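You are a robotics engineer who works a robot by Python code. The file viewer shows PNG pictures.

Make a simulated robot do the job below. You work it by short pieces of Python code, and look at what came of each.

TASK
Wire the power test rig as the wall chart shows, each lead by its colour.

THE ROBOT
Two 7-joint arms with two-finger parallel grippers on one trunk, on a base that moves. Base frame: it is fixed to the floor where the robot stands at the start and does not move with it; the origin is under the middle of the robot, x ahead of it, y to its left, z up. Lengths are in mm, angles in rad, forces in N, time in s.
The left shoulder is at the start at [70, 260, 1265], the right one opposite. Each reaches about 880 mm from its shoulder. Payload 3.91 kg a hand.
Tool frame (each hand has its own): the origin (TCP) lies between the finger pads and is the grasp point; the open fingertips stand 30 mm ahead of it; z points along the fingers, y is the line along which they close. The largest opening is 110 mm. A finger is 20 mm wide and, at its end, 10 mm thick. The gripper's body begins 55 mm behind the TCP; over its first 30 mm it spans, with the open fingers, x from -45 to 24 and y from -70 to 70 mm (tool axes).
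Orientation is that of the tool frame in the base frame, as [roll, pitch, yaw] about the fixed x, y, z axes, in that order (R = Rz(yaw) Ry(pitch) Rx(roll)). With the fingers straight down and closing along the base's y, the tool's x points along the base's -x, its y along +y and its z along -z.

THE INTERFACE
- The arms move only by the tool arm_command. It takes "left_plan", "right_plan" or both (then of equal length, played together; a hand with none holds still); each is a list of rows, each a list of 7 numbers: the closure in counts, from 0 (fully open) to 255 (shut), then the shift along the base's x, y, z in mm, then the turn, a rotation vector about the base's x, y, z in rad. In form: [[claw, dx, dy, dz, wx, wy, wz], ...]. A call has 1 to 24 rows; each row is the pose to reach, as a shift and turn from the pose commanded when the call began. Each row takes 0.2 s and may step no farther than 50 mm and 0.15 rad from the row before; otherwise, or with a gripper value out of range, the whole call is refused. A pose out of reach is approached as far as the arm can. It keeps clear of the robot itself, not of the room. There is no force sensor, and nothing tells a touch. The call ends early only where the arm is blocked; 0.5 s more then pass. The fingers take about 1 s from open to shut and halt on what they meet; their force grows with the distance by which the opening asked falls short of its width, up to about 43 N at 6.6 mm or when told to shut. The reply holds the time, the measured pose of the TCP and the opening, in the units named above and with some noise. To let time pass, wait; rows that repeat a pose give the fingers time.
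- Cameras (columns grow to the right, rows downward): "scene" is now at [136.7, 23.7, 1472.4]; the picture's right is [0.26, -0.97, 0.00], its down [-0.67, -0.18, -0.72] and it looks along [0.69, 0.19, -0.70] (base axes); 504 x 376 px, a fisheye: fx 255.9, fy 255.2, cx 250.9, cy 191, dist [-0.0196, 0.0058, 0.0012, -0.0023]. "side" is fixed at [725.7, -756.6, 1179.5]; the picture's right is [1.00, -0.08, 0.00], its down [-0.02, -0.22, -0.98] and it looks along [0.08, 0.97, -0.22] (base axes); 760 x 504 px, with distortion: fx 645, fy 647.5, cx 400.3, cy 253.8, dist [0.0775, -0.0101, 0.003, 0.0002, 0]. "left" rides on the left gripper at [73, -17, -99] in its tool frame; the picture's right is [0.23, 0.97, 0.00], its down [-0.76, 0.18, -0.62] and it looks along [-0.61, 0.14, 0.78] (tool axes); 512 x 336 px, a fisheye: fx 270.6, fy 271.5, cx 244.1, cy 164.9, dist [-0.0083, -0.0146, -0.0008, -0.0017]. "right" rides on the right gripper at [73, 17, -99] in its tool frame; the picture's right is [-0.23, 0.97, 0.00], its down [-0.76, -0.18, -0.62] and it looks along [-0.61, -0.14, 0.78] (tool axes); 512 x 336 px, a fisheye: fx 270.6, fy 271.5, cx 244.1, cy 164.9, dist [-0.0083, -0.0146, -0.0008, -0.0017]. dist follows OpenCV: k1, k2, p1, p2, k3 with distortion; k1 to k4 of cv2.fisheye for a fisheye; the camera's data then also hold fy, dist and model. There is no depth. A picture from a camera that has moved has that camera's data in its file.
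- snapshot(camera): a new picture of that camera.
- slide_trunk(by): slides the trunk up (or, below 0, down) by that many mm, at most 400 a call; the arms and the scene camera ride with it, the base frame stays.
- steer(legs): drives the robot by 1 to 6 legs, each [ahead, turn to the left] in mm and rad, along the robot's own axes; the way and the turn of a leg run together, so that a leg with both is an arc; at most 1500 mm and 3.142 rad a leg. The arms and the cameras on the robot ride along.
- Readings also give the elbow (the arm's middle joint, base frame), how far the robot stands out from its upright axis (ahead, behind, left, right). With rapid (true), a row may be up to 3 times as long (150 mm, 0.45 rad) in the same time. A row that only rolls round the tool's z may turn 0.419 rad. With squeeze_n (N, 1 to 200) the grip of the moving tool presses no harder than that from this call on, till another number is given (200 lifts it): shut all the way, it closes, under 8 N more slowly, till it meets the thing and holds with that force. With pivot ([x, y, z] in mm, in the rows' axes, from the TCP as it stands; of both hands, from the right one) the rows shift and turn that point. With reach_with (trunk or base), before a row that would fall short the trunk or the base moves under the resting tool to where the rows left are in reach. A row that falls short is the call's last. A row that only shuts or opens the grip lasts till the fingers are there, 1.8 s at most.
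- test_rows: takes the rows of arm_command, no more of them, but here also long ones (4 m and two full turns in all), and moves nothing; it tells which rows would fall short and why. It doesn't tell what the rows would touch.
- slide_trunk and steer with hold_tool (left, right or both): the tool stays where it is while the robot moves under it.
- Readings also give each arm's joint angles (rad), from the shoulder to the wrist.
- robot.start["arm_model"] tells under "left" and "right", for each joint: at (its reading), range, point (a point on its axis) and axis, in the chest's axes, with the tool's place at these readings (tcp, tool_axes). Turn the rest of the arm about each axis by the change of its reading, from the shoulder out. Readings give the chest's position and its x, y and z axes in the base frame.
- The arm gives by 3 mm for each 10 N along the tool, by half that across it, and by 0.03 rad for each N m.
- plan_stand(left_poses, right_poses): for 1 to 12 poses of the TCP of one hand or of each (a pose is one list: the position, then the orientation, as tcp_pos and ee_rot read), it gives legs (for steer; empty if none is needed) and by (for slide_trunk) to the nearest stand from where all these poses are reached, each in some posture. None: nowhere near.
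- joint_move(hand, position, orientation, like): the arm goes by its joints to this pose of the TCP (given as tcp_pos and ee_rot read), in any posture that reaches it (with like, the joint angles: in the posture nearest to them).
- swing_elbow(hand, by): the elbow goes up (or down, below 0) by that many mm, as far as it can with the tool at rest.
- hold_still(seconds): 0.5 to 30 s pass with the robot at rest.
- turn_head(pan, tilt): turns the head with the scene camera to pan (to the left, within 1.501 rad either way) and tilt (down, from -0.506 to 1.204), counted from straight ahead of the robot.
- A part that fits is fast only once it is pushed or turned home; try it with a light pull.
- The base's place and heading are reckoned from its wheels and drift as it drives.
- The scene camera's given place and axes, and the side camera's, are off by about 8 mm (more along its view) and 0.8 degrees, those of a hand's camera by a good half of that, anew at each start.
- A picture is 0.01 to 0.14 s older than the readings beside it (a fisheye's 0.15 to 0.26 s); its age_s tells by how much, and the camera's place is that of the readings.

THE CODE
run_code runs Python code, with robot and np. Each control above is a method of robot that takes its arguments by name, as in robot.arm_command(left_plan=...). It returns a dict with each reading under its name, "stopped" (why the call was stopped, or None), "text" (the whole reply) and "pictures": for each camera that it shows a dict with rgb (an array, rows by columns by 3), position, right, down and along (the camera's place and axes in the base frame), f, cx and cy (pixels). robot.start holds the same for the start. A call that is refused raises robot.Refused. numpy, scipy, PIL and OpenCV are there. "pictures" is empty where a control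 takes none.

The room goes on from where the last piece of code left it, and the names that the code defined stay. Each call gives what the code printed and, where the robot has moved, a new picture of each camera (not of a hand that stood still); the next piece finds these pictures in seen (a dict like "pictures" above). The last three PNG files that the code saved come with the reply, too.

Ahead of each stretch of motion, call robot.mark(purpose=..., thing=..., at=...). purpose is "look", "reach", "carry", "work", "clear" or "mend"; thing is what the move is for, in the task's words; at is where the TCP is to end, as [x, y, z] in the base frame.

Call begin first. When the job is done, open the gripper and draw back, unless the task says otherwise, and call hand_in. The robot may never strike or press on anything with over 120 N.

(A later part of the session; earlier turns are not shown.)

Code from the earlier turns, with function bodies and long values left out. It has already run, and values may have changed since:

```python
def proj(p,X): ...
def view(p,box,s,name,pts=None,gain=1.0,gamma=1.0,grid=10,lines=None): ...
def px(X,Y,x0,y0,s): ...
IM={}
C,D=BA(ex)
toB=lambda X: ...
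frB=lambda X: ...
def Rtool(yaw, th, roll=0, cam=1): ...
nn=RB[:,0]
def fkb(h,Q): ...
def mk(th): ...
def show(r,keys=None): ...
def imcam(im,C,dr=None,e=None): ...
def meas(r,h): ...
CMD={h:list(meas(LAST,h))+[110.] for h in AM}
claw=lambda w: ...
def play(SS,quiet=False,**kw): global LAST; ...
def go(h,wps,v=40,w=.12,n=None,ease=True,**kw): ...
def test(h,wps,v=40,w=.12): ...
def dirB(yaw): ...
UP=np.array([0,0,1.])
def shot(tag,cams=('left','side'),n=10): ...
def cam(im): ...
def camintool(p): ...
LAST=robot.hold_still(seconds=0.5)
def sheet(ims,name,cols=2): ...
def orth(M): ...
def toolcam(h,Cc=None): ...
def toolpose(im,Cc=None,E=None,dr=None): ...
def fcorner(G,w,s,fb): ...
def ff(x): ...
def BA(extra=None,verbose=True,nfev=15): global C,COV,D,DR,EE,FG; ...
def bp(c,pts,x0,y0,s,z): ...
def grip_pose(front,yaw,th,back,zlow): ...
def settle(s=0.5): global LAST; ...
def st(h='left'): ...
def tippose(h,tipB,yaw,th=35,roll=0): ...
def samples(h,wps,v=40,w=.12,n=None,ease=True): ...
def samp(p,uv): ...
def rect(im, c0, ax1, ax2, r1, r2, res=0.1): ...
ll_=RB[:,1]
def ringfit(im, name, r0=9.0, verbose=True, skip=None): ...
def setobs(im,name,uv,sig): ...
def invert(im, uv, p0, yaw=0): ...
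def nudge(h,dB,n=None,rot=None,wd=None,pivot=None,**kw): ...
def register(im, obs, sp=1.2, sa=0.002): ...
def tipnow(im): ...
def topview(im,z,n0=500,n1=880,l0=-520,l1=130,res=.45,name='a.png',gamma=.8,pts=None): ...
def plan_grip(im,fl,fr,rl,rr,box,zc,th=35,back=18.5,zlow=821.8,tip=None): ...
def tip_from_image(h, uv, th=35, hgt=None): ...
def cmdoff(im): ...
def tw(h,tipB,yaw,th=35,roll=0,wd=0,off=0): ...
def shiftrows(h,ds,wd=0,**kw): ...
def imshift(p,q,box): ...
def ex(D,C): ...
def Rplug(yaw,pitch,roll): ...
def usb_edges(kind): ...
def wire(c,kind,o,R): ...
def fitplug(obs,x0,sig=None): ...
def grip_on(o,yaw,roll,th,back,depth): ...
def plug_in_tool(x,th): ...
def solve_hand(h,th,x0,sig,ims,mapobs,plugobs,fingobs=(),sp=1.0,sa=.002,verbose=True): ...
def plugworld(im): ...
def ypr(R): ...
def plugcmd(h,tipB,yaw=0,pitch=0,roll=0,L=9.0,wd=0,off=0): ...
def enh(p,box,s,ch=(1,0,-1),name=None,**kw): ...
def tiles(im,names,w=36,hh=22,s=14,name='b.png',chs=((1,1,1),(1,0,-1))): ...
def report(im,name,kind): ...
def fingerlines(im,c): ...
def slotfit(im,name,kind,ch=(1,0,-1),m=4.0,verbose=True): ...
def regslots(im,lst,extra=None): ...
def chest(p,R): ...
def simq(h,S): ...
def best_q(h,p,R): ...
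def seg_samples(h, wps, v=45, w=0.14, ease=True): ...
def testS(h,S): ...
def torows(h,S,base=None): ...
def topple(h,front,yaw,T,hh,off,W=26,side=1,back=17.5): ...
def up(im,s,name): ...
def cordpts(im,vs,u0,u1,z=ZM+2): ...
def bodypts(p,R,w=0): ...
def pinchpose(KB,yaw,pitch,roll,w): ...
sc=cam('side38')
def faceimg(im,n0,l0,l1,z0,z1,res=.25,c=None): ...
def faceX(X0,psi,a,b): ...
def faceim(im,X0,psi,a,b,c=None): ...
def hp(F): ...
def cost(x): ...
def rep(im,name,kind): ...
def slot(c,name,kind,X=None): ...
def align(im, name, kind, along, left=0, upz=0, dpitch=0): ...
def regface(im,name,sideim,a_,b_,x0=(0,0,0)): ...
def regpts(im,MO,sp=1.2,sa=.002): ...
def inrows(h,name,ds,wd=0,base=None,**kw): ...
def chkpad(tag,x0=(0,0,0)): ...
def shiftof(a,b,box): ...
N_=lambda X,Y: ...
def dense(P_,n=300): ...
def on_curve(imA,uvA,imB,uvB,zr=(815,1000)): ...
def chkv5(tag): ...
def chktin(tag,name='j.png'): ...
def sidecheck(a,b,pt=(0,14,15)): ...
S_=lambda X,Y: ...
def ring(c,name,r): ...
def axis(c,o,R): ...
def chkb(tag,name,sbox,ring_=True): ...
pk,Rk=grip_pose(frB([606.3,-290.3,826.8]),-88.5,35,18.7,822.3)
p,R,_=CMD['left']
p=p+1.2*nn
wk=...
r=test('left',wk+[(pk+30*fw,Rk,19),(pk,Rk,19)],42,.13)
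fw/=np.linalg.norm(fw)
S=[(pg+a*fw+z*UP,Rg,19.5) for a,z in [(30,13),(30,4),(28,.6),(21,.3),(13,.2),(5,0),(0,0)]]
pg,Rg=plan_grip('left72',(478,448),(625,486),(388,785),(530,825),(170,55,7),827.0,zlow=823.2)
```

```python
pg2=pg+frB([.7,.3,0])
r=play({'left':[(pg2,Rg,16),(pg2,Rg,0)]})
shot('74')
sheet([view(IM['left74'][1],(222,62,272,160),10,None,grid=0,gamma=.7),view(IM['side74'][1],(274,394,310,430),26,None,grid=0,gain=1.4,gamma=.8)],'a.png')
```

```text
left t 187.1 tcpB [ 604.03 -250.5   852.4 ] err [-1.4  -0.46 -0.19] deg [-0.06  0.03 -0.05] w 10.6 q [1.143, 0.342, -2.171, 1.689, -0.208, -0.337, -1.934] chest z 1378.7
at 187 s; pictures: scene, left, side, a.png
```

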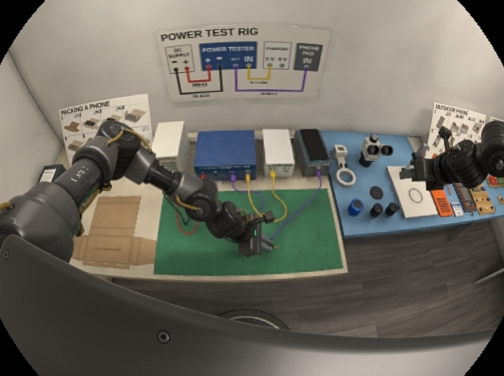

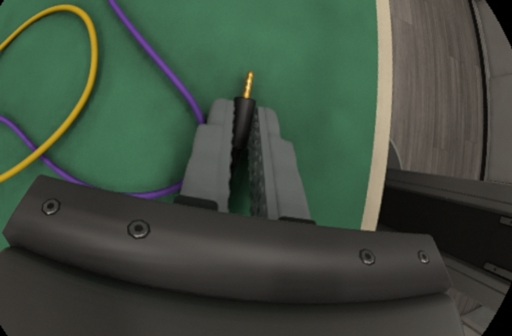

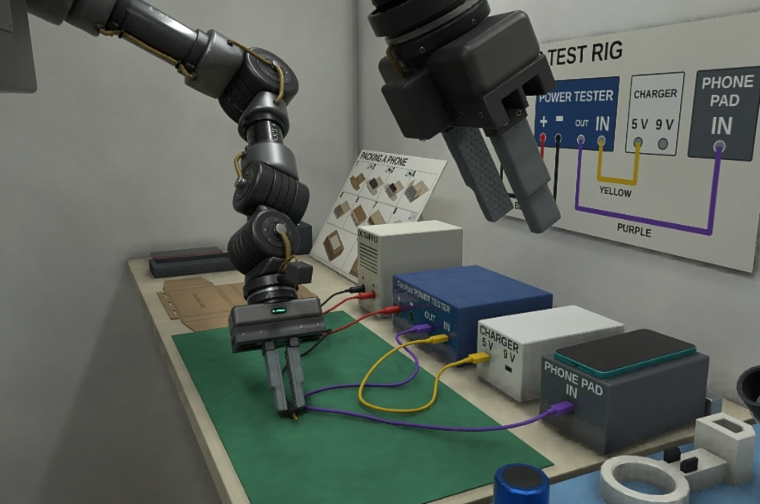

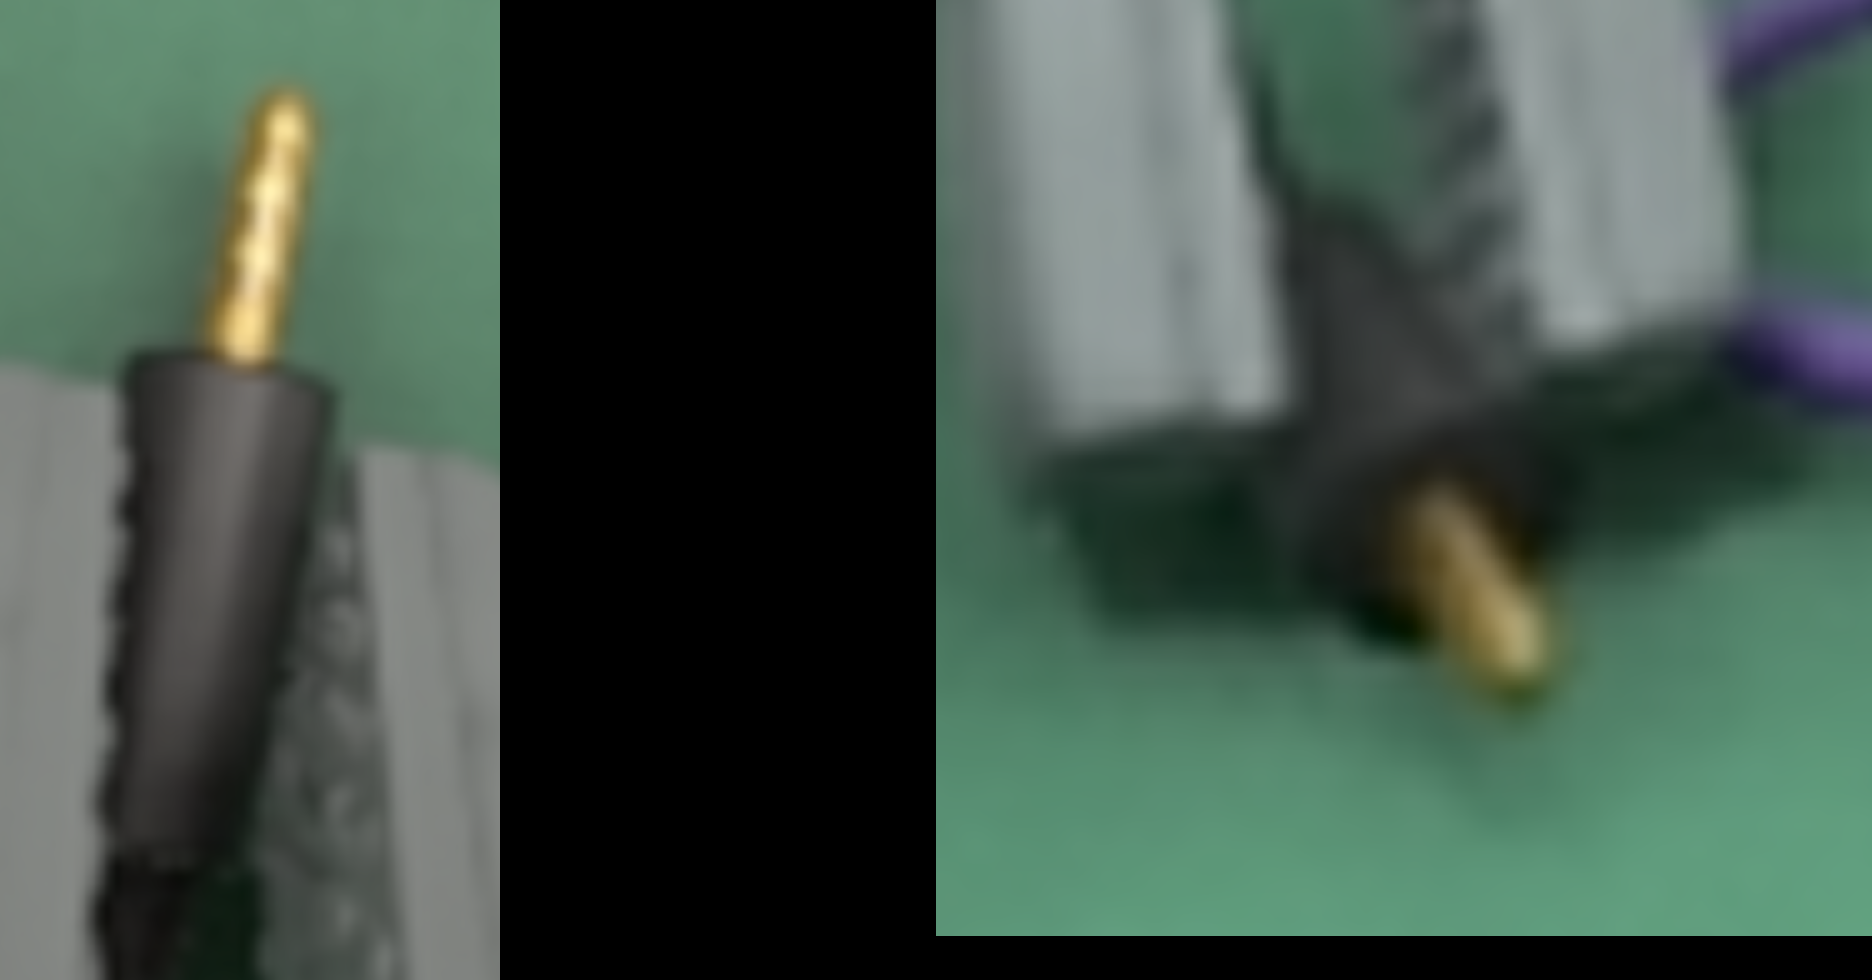

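```python
Bh=(222,62,10); Bs=(274,394,26)
POh=[((16.1,0,0),(289,84)),((0,5.85,0),(128,350)),((0,-5.85,0),(337,385)),((-25.7,-5.85,0),(238,872))]
PO74=[('left74',P_,px(*q,*Bh),.5) for P_,q in POh]+[('side74',(15.6,0,0),px(1522-936,668,*Bs),.5),('side74',(0,0,0),px(1432-936,530,*Bs),.5)]
FO74=[('side74',1,1,px(1290-936,425,*Bs),.5),('side74',-1,1,px(1540-936,360,*Bs),.5)]
solve_hand('left',35,[27.5,0,-24.5,0,1,0],[5,.3,1.5,.7,1.5,.01],['left74'],[],PO74,FO74)
tmB=toB(D['Tm'])
wb=[(CMD['left'][0]+frB([-6,0,24]),CMD['left'][1],0),(frB([650,-175,925]),Rtool(-55,35),0),(frB([750,-108,905]),Rtool(-12,35),0),plugcmd('left',tmB+[-8,0,0],L=16.1,off=frB([1,0.5,0]))]
r=test('left',wb,40,.13)
if 'every row' in r['text']:
    robot.mark(purpose='carry',thing='black lead, second plug to tester minus',at=wb[-1][0].round(0).tolist())
    go('left',wb,v=38,w=.13); settle(); st('left')
    shot('75',cams=('left','side','scene'))
    im='left75'; o_,R_,d=rep(im,'Tm','B'); c=cam(im)
    sheet([view(IM[im][1],(215,35,290,160),8,None,grid=0,gamma=.7),view(IM['side75'][1],(372,298,422,334),19,None,grid=0,gain=1.6,gamma=.8)],'a.png')
    view(IM['side75'][1],(240,270,480,440),5,'b.png',grid=0,gamma=.8)
```

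```text
in hand [ 28.04   0.25 -24.01  -0.46   1.51   0.  ] +- [0.17 0.15 0.52 0.49 1.32 0.01] 
 res [ 0.3 -0.  -1.  -0.6  0.4  1.8  1.2 -0.4 -0.   0.2  0.5  0.1 -0.8 -1.   0.1  0.1]
  left74 [-0.24  0.11  0.22] [-0.   -0.01 -0.  ]
17 every row is in reach
left t 191.0 tcpB [805.61 -99.79 885.9 ] err [-0.78 -2.4   2.03] deg [-0.18  0.03  0.09] w 10.6 q [1.089, 0.492, -1.752, 1.559, -0.838, -0.955, -0.511] chest z 1378.7
left tcpB [805.45 -99.94 885.9 ] err [-0.95 -2.55  2.03] deg [-0.18  0.03  0.09] w 10.6 q [1.089, 0.492, -1.752, 1.56, -0.838, -0.956, -0.511]
nose - socket (along, left, up) [-8.09 -1.96  0.23] ypr [-0.01  0.   -0.17]
at 192 s; pictures: scene, left, side, a.png, b.png
```

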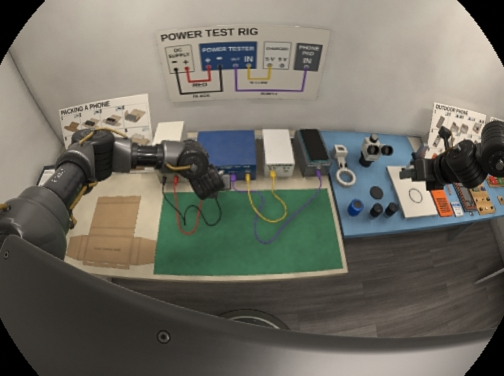

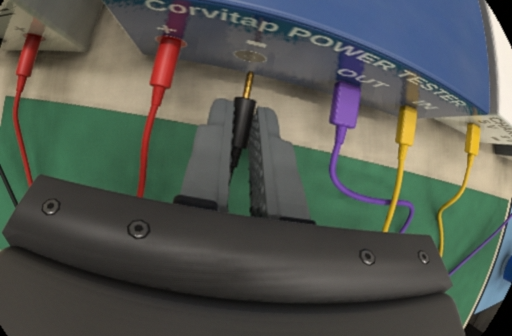

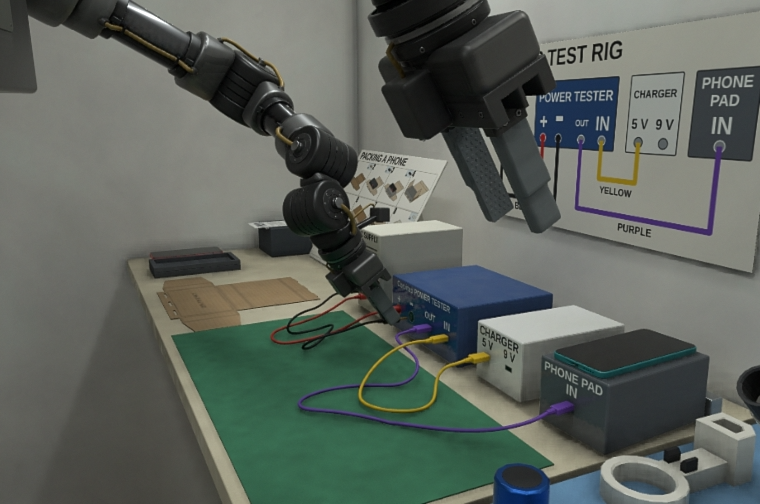

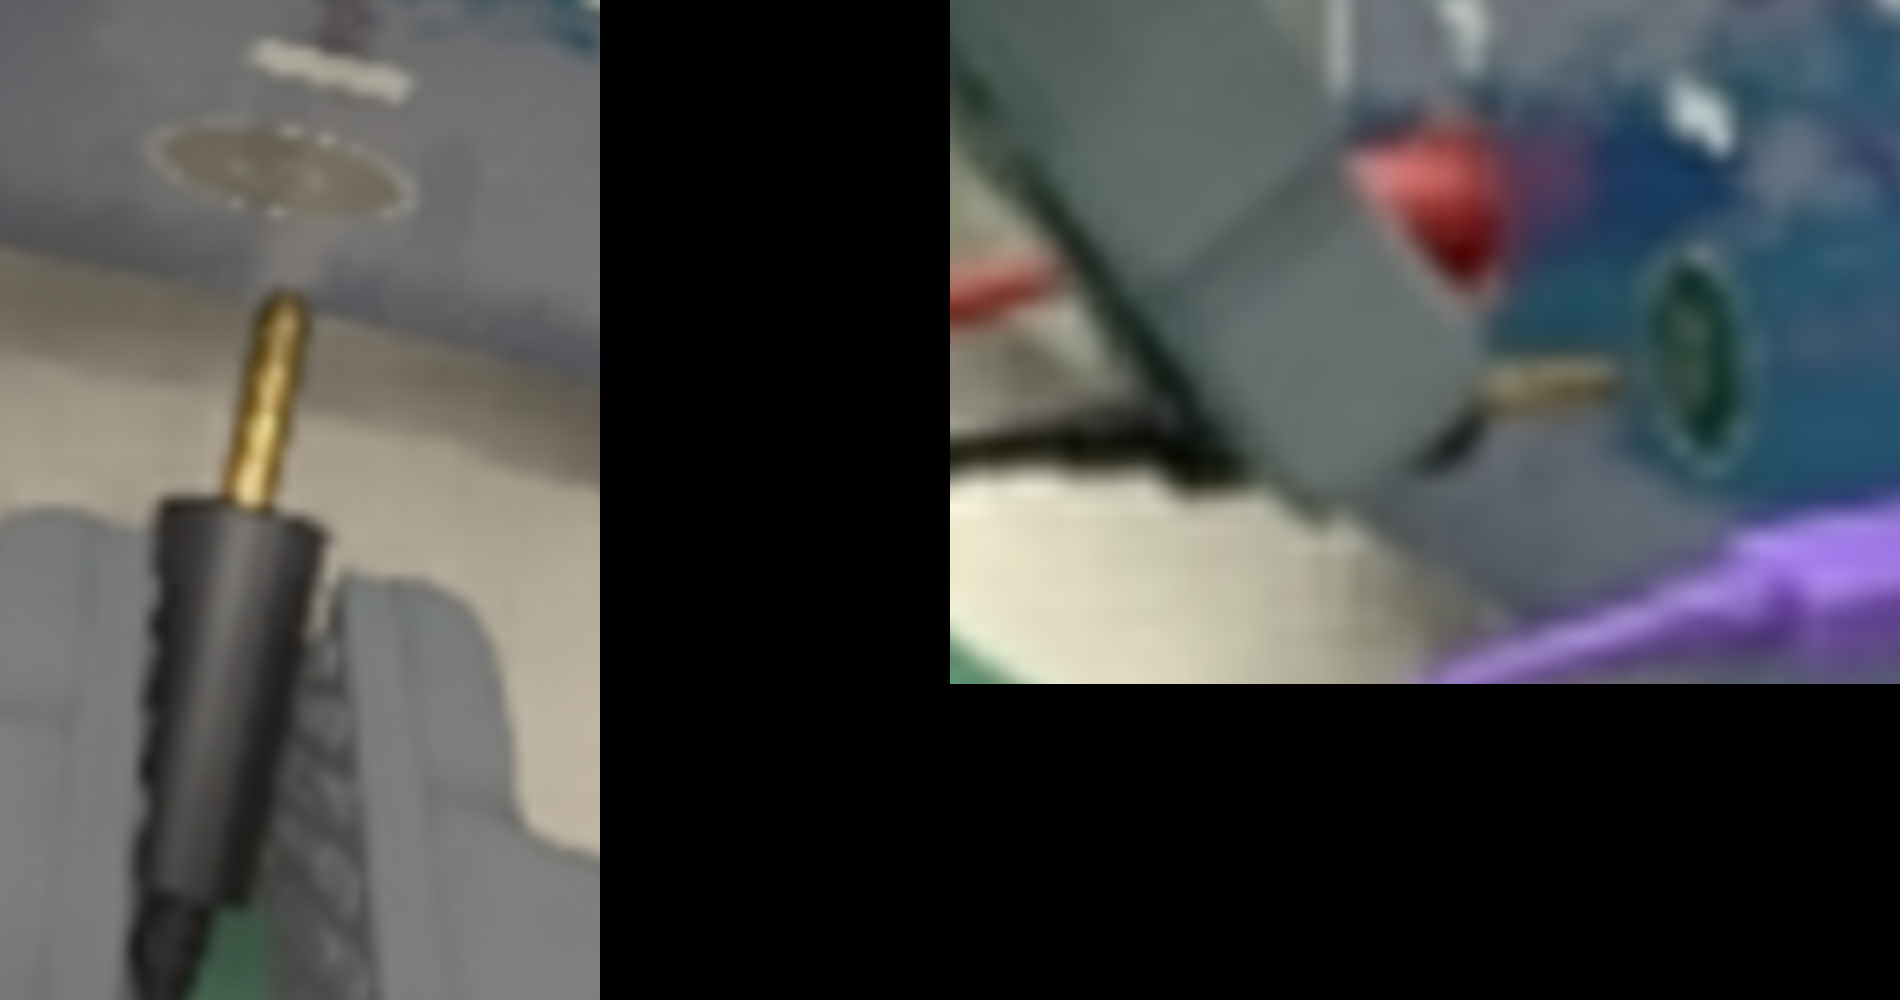

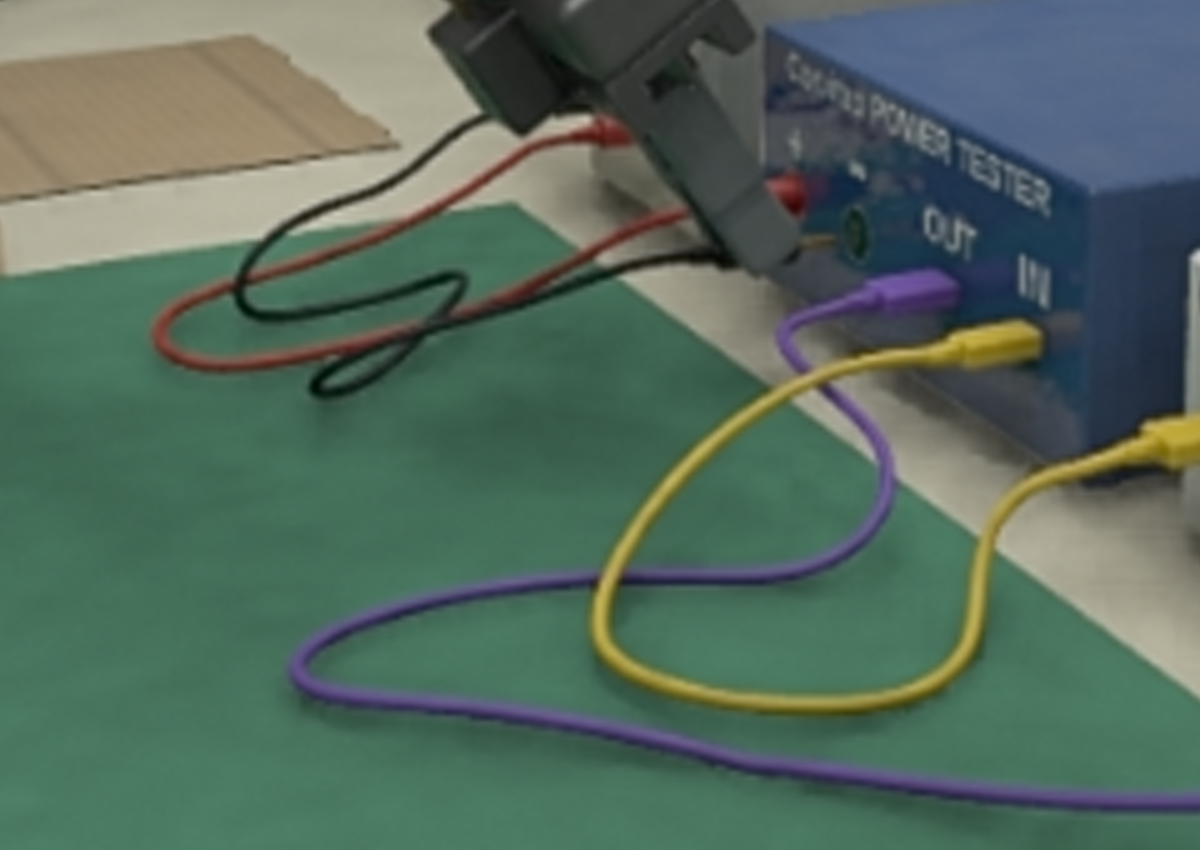

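```python
uv=px(281,171,215,35,8); print(uv,ringfit('left75','Tm',9.0))
Bs2=(372,298,19)
print('side ring',px(1700-950,360,*Bs2),proj(sc,D['Tm']))
PO=PO74+[('left75',P_,px(*q,*Bh),.5) for P_,q in POh]+[('side75',(16.1,0,0),px(1622-950,380,*Bs2),.4),('side75',(7.8,0,0),px(1525-950,393,*Bs2),.35),('side75',(-36,0,0),px(1070-950,437,*Bs2),.4)]
solve_hand('left',35,[27.5,0,-24.5,0,1,0],[5,.3,2,.7,2,.01],['left74','left75'],[('left75','Tm',uv,.25)],PO,FO74)
im='left75'; o_,R_,d=rep(im,'Tm','B'); c=cam(im); t,R=toolpose(im); print('cmd-true',toB(CMD['left'][0]-t),'reading-true',toB(IM[im][1]['tcp'][0]-t))
sheet([view(IM[im][1],(215,35,290,160),7,None,grid=0,gamma=.7,lines=ring(c,'Tm',9)+axis(c,o_,R_)),view(IM['side75'][1],(372,298,422,334),19,None,grid=0,gain=1.6,gamma=.8,lines=ring(sc,'Tm',9)+axis(sc,o_,R_)+fingerlines(im,sc))],'a.png')
```

```text
left75 Tm uv [249.96  56.2 ] shift l,z [-0.24 -1.15] r [8.44 0.24 0.1 ] res 0.24
[249.69  55.94] [249.96  56.2 ]
side ring [411.   316.47] [[410.97 316.01]]
in hand [ 28.07   0.29 -24.05  -0.71  -0.22  -0.  ] +- [0.13 0.11 0.44 0.37 0.89 0.01] 
 res [ 0.2 -0.4  0.1  0.4 -1.1 -0.8  0.2  1.8  1.  -0.4 -0.   0.8  0.5 -0.   0.1  0.4 -1.1 -0.8  0.2  1.8  1.  -0.4  0.8 -0.8  2.2 -1.2 -0.7  0.7 -0.8
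 -1.3  0.1 -0.1]
  left74 [-0.25  0.18  0.12] [-0.   -0.01 -0.  ]
  left75 [ 0.07 -0.23 -0.03] [-0.01 -0.   -0.  ]
nose - socket (along, left, up) [-7.85 -2.02 -0.29] ypr [-0.27 -1.73 -0.17]
cmd-true [ 0.87  2.4  -0.24] reading-true [-0.08 -0.14  1.78]
at 192 s; pictures: a.png
```

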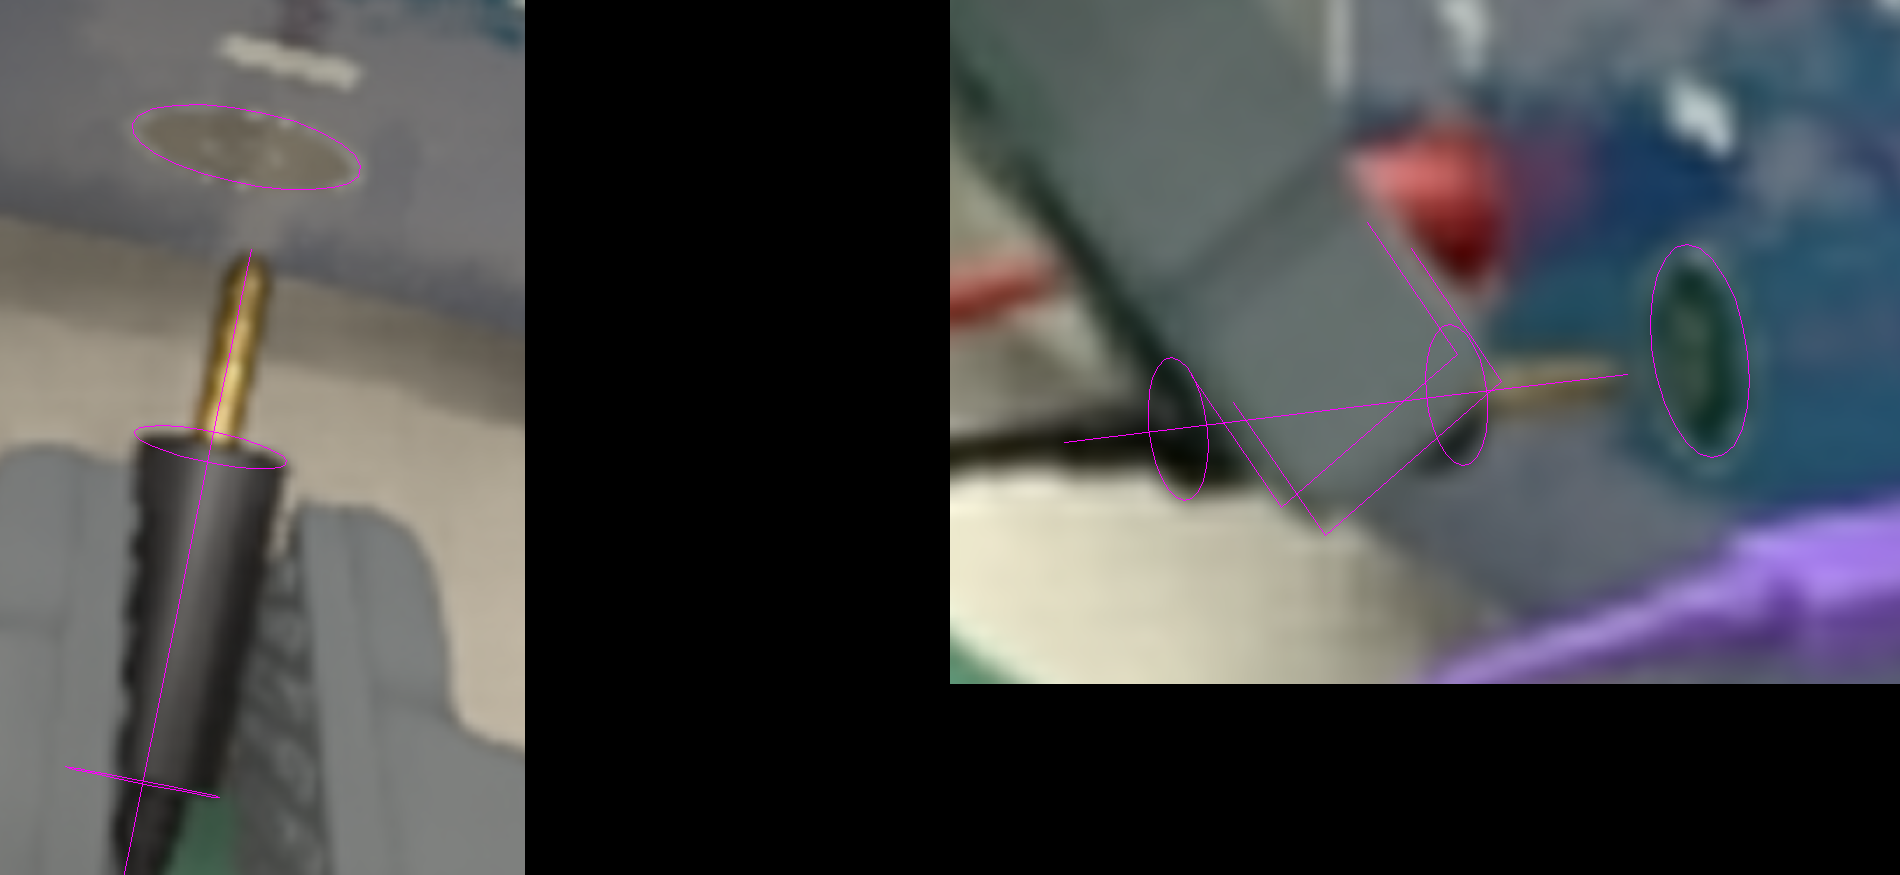

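```python
wa=align('left75','Tm','B',-2.5,-0.4,0.1); print(toB(wa[0]-CMD['left'][0]))
go('left',[wa],n=2); settle(); st('left'); shot('76')
EE['left76']=np.zeros(6); uv=ringfit('left76','Tm',9.0); regpts('left76',[('left76','Tm',uv,.3)])
im='left76'; o_,R_,d=rep(im,'Tm','B'); c=cam(im); t,R=toolpose(im); print('cmd-true',toB(CMD['left'][0]-t),'reading-true',toB(IM[im][1]['tcp'][0]-t))
sheet([view(IM[im][1],(222,50,280,112),14,None,grid=0,gamma=.7,lines=ring(c,'Tm',9)+axis(c,o_,R_)),view(IM['side76'][1],(380,300,420,330),26,None,grid=0,gain=1.6,gamma=.8,lines=ring(sc,'Tm',9)+axis(sc,o_,R_))],'a.png')
```

```text
[ 4.61  1.34 -0.93]
left t 192.2 tcpB [809.5  -97.16 882.6 ] err [-1.51 -1.11 -0.34] deg [ 0.05 -0.07 -0.2 ] w 10.6 q [1.091, 0.492, -1.775, 1.552, -0.791, -0.979, -0.538] chest z 1378.7
left tcpB [809.42 -97.35 882.8 ] err [-1.59 -1.29 -0.14] deg [ 0.05 -0.07 -0.2 ] w 10.6 q [1.091, 0.492, -1.777, 1.553, -0.791, -0.981, -0.538]
left76 Tm uv [252.82  67.47] shift l,z [0.59 3.05] r [ 8.42 -0.47  0.07] res 0.25
left76 reg [0.07 0.87 0.33] [-0.02  0.    0.  ] res [[0.0, 0.03]]
nose - socket (along, left, up) [-2.    1.01  0.62] ypr [-0.26  0.1   0.12]
cmd-true [ 0.42  0.84 -0.68] reading-true [-1.17 -0.45 -0.83]
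at 193 s; pictures: scene, left, side
```

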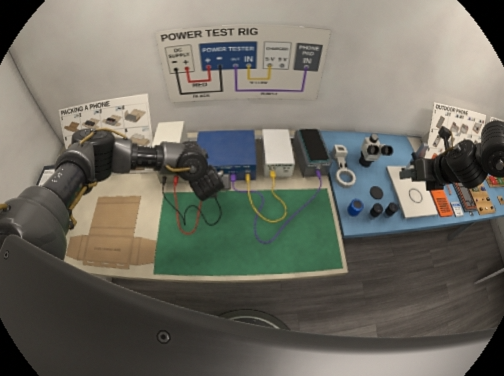

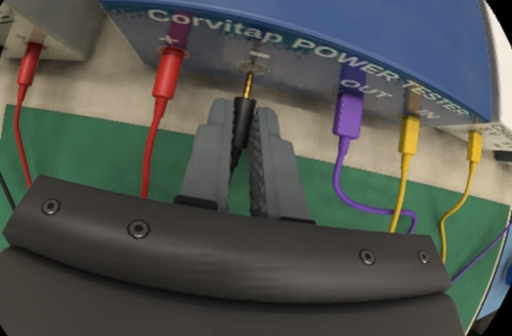

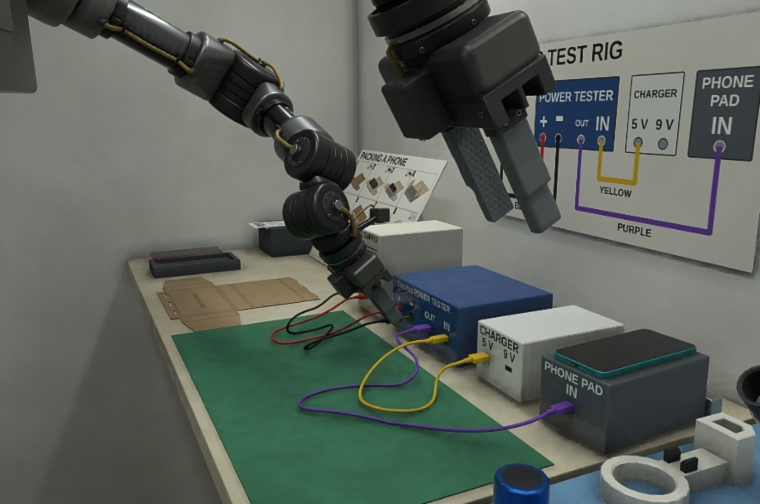

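```python
sheet([view(IM[im][1],(226,48,280,104),15,None,grid=0,gamma=.7),view(IM[im][1],(226,48,280,104),15,None,grid=0,gamma=.7,lines=ring(c,'Tm',9)+axis(c,o_,R_)),view(IM['side76'][1],(388,302,420,328),25,None,grid=0,gain=1.6,gamma=.8),view(IM['side76'][1],(388,302,420,328),25,None,grid=0,gain=1.6,gamma=.8,lines=ring(sc,'Tm',9)+axis(sc,o_,R_))],'a.png')
```

```text
at 193 s; pictures: a.png
```

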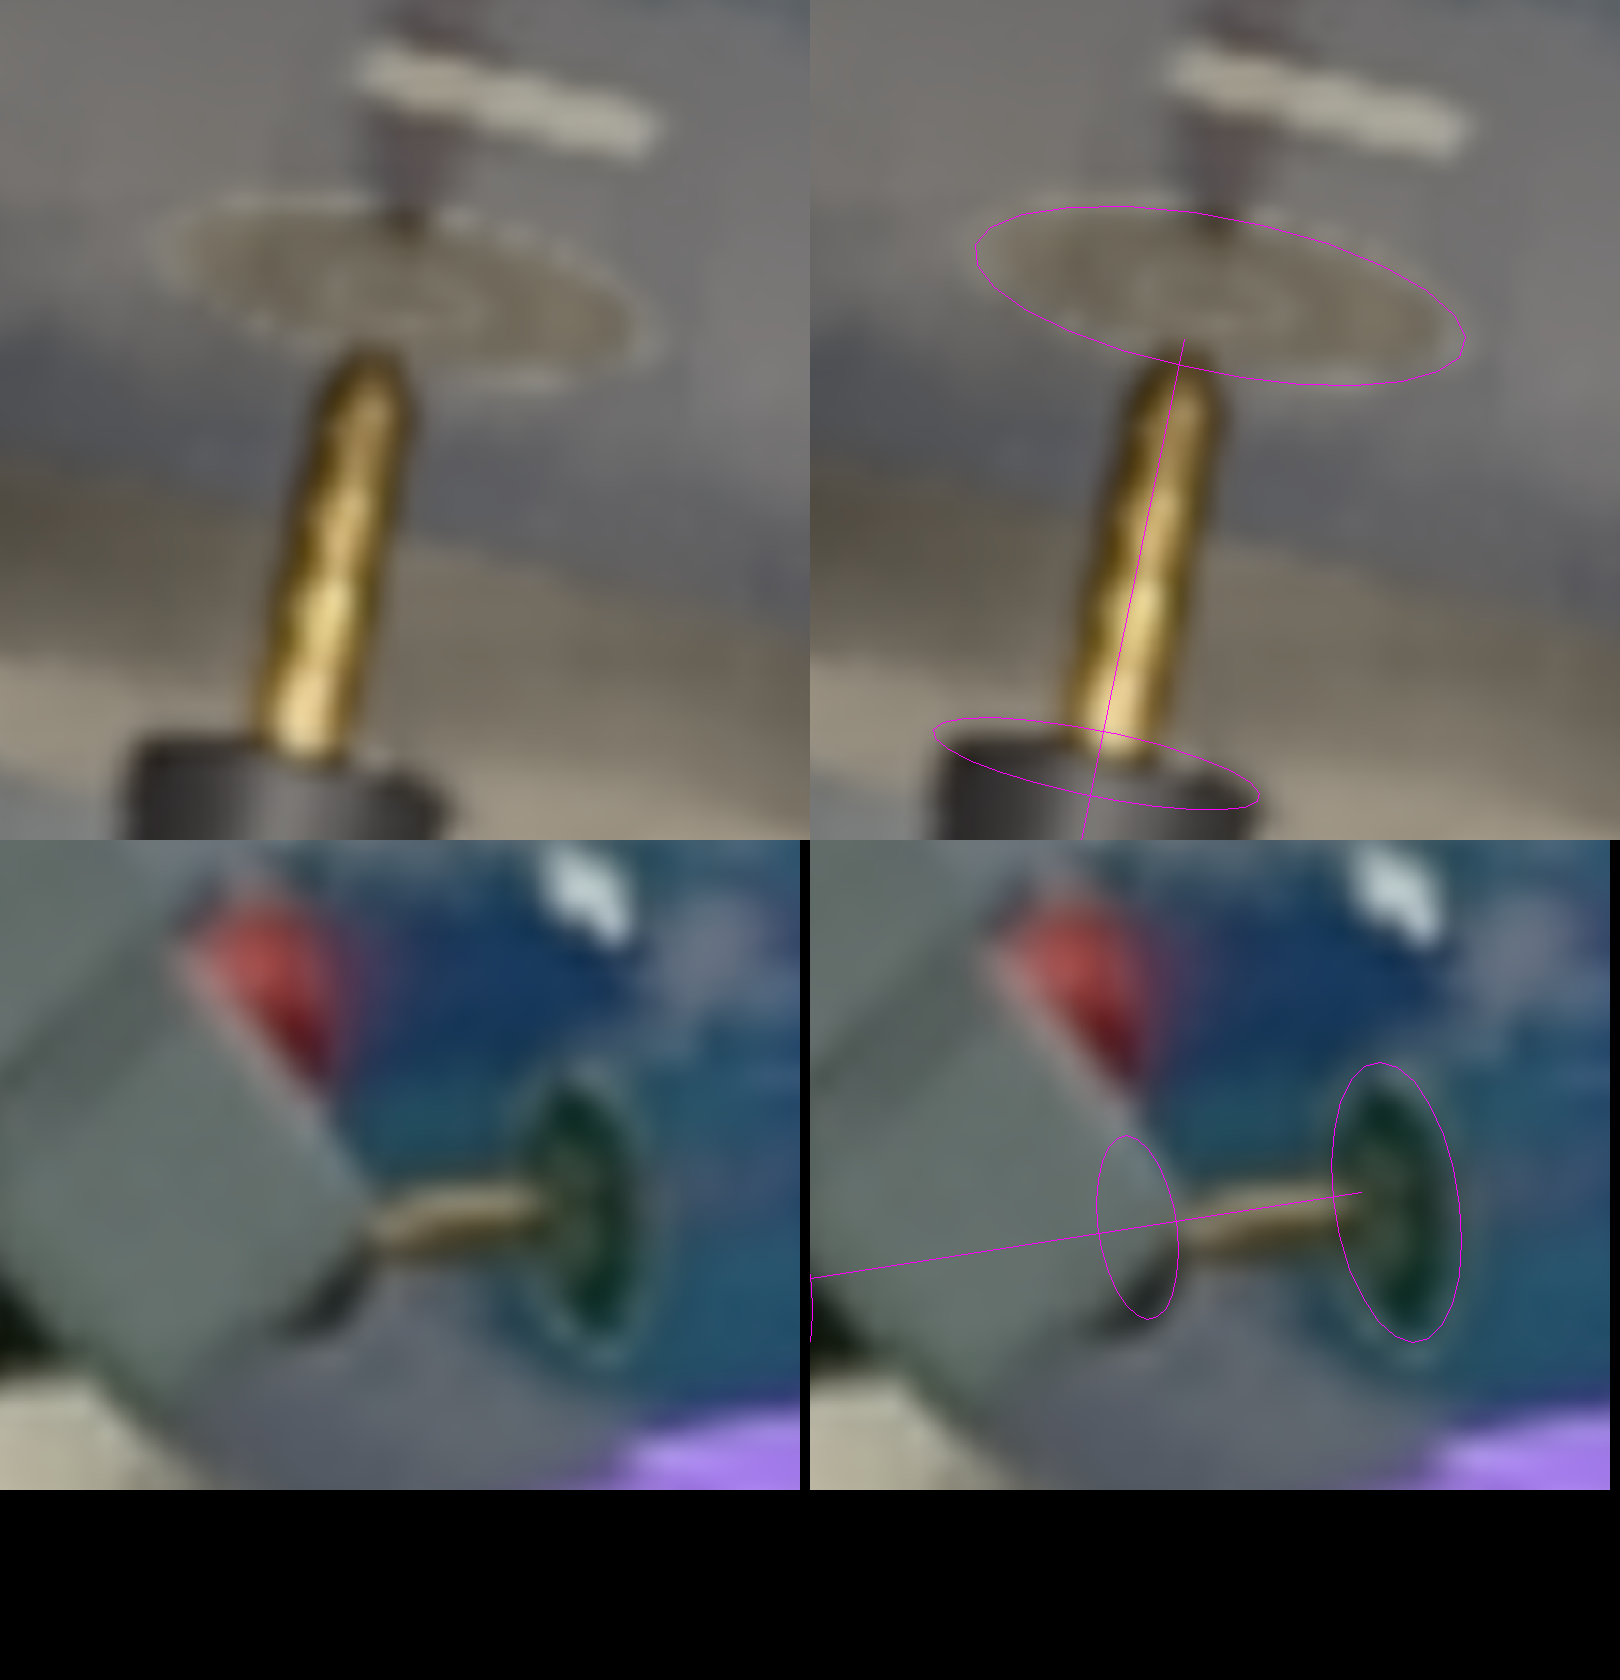

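```python
robot.mark(purpose='work',thing='black lead, second plug into tester minus',at=(CMD['left'][0]+18*nn).round(0).tolist())
p76=meas(LAST,'left')[0]
r=inrows('left','Tm',[(.6,-.75,-.2),(2.5,-.75,-.2),(6,-.75,-.2),(9.5,-.75,-.2)])
adv=(meas(r,'left')[0]-p76)@nn; print('advanced',adv)
if adv>6.0:
    inrows('left','Tm',[(3.5,0,0),(7.5,0,-.1),(11.2,0,-.2),(14.0,0,-.3)])
settle(); st('left'); shot('77'); chkb('77','Tm',(378,298,426,334)); print('tester shift px',shiftof('side58','side77',(452,270,550,330)))
```

```text
left t 194.0 tcpB [818.75 -96.73 884.2 ] err [-1.76  0.08  1.46] deg [-0.13 -0.3  -0.21] w 10.6 q [1.098, 0.489, -1.782, 1.524, -0.764, -0.956, -0.564] chest z 1378.8
advanced 9.326460138359659
left t 195.4 tcpB [827.69 -97.03 885.5 ] err [-6.81 -0.23  3.06] deg [-0.04  0.1  -0.21] w 10.6 q [1.107, 0.478, -1.78, 1.48, -0.756, -0.92, -0.588] chest z 1379.6
left tcpB [827.69 -97.03 885.5 ] err [-6.81 -0.23  3.06] deg [ 0.05  0.1  -0.25] w 10.6 q [1.107, 0.478, -1.78, 1.48, -0.757, -0.92, -0.586]
nose - socket (along, left, up) [15.46  0.94  1.53] ypr [-0.14 -0.07  0.21]
cmd-true [ 6.39  0.29 -2.22] reading-true [-0.43  0.07  0.84]
tester shift px (array([ 0.05, -0.01]), 1.0)
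at 196 s; pictures: scene, left, side, k.png
```

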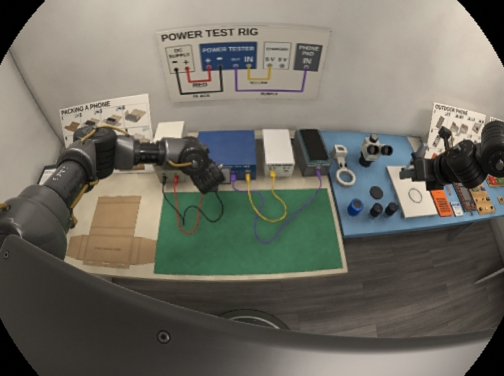

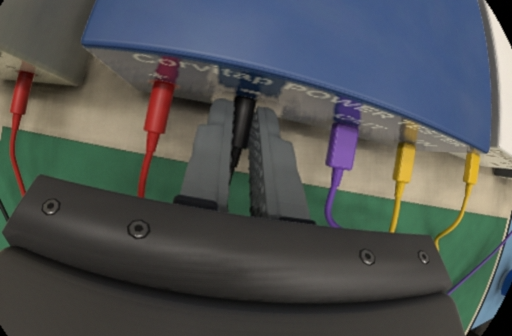

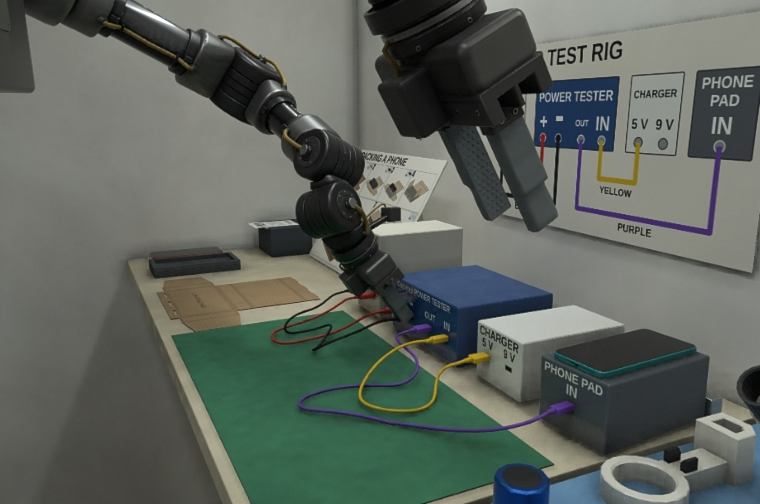

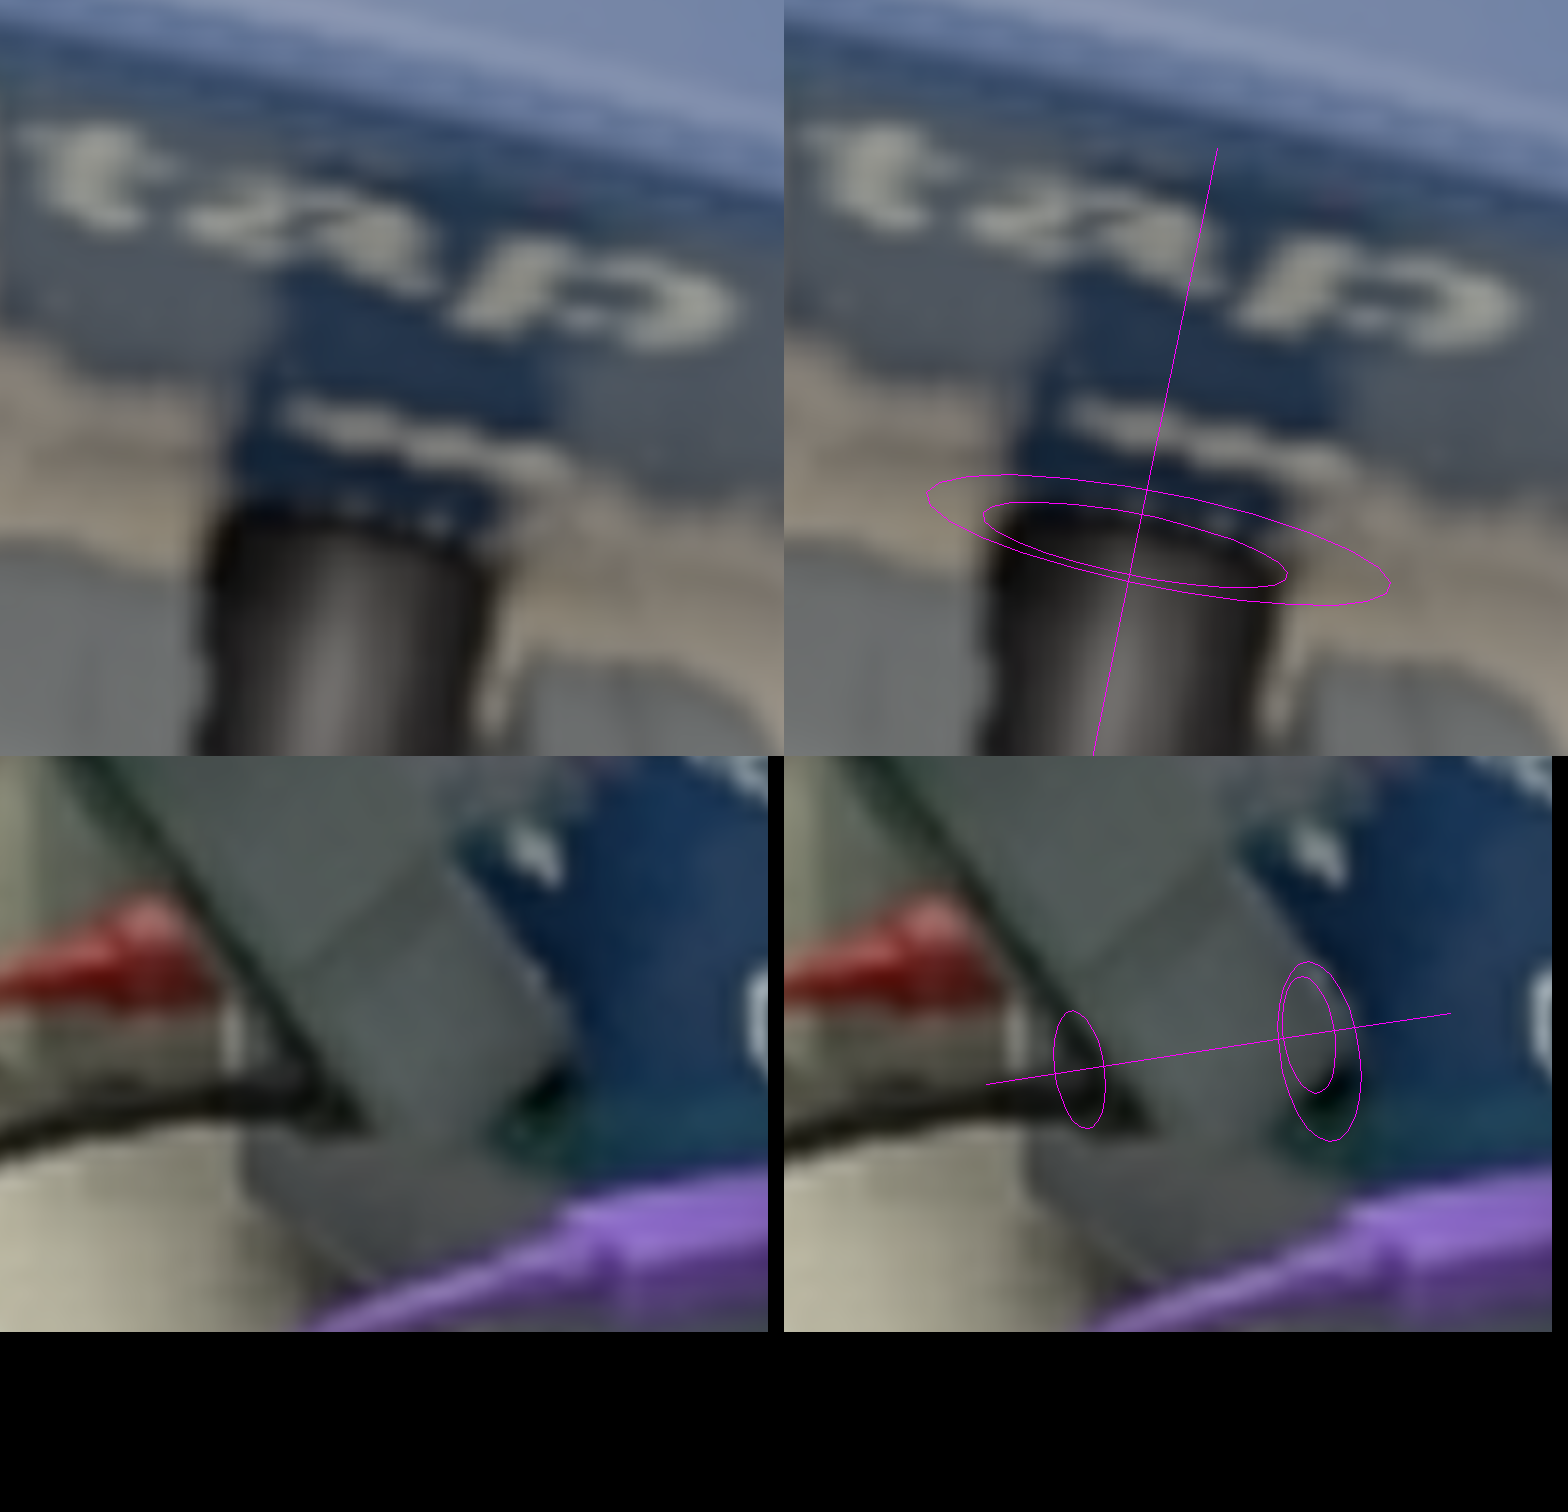

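```python
inrows('left','Tm',[(-3,0,.3),(-6,0,.7),(-7,0,.9)])
settle(); st('left'); shot('78')
aM=np.arange(55,-60,-.25); bM=np.arange(50,34,-.25)
TXM=[D['Tm']+a*ll_+b*UP for a,b in((45,43),(-50,43),(0,43))]
for k in ('75','77','78'):
    im='left'+k; c2=regface(im,'Tm','side58',aM,bM); EE[im]=np.zeros(6); regpts(im,[(im,X,proj(c2,X)[0],.3) for X in TXM]); rep(im,'Tm','B')
sheet([view(IM[k][1],(220,70,276,114),14,None,grid=0,gamma=.7) for k in ('left77','left78')],'a.png')
```

```text
left t 196.6 tcpB [827.56 -97.08 885.3 ] err [ 0.06 -0.28  1.96] deg [ 0.01 -0.25 -0.17] w 10.6 q [1.105, 0.483, -1.78, 1.494, -0.756, -0.935, -0.583] chest z 1378.2
left tcpB [827.47 -97.05 885.2 ] err [-0.04 -0.24  1.86] deg [-0.04 -0.42 -0.15] w 10.6 q [1.105, 0.483, -1.782, 1.494, -0.752, -0.937, -0.585]
face reg [-0.33 -0.05 -0.57] -0.6868705548651851
left75 reg [-0.32 -0.05 -0.55] [ 0.01 -0.   -0.  ] res [[-0.02, -0.01], [0.02, 0.0], [-0.0, -0.0]]
nose - socket (along, left, up) [-8.04 -1.57  0.2 ] ypr [-0.27 -1.72 -0.17]
face reg [ 0.3  -0.52  0.47] -0.6350357488718087
left77 reg [ 0.29 -0.5   0.46] [0.01 0.   0.  ] res [[0.02, -0.0], [-0.02, -0.01], [0.0, -0.0]]
nose - socket (along, left, up) [16.    0.69  1.09] ypr [-0.14 -0.06  0.21]
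face reg [-0.49  0.24  0.52] -0.6534173584427015
left78 reg [-0.47  0.24  0.5 ] [-0.01 -0.01 -0.  ] res [[0.01, 0.01], [-0.01, -0.0], [-0.01, 0.0]]
nose - socket (along, left, up) [16.07  0.6   0.78] ypr [-0.17  0.32  0.2 ]
at 197 s; pictures: scene, side, a.png
```

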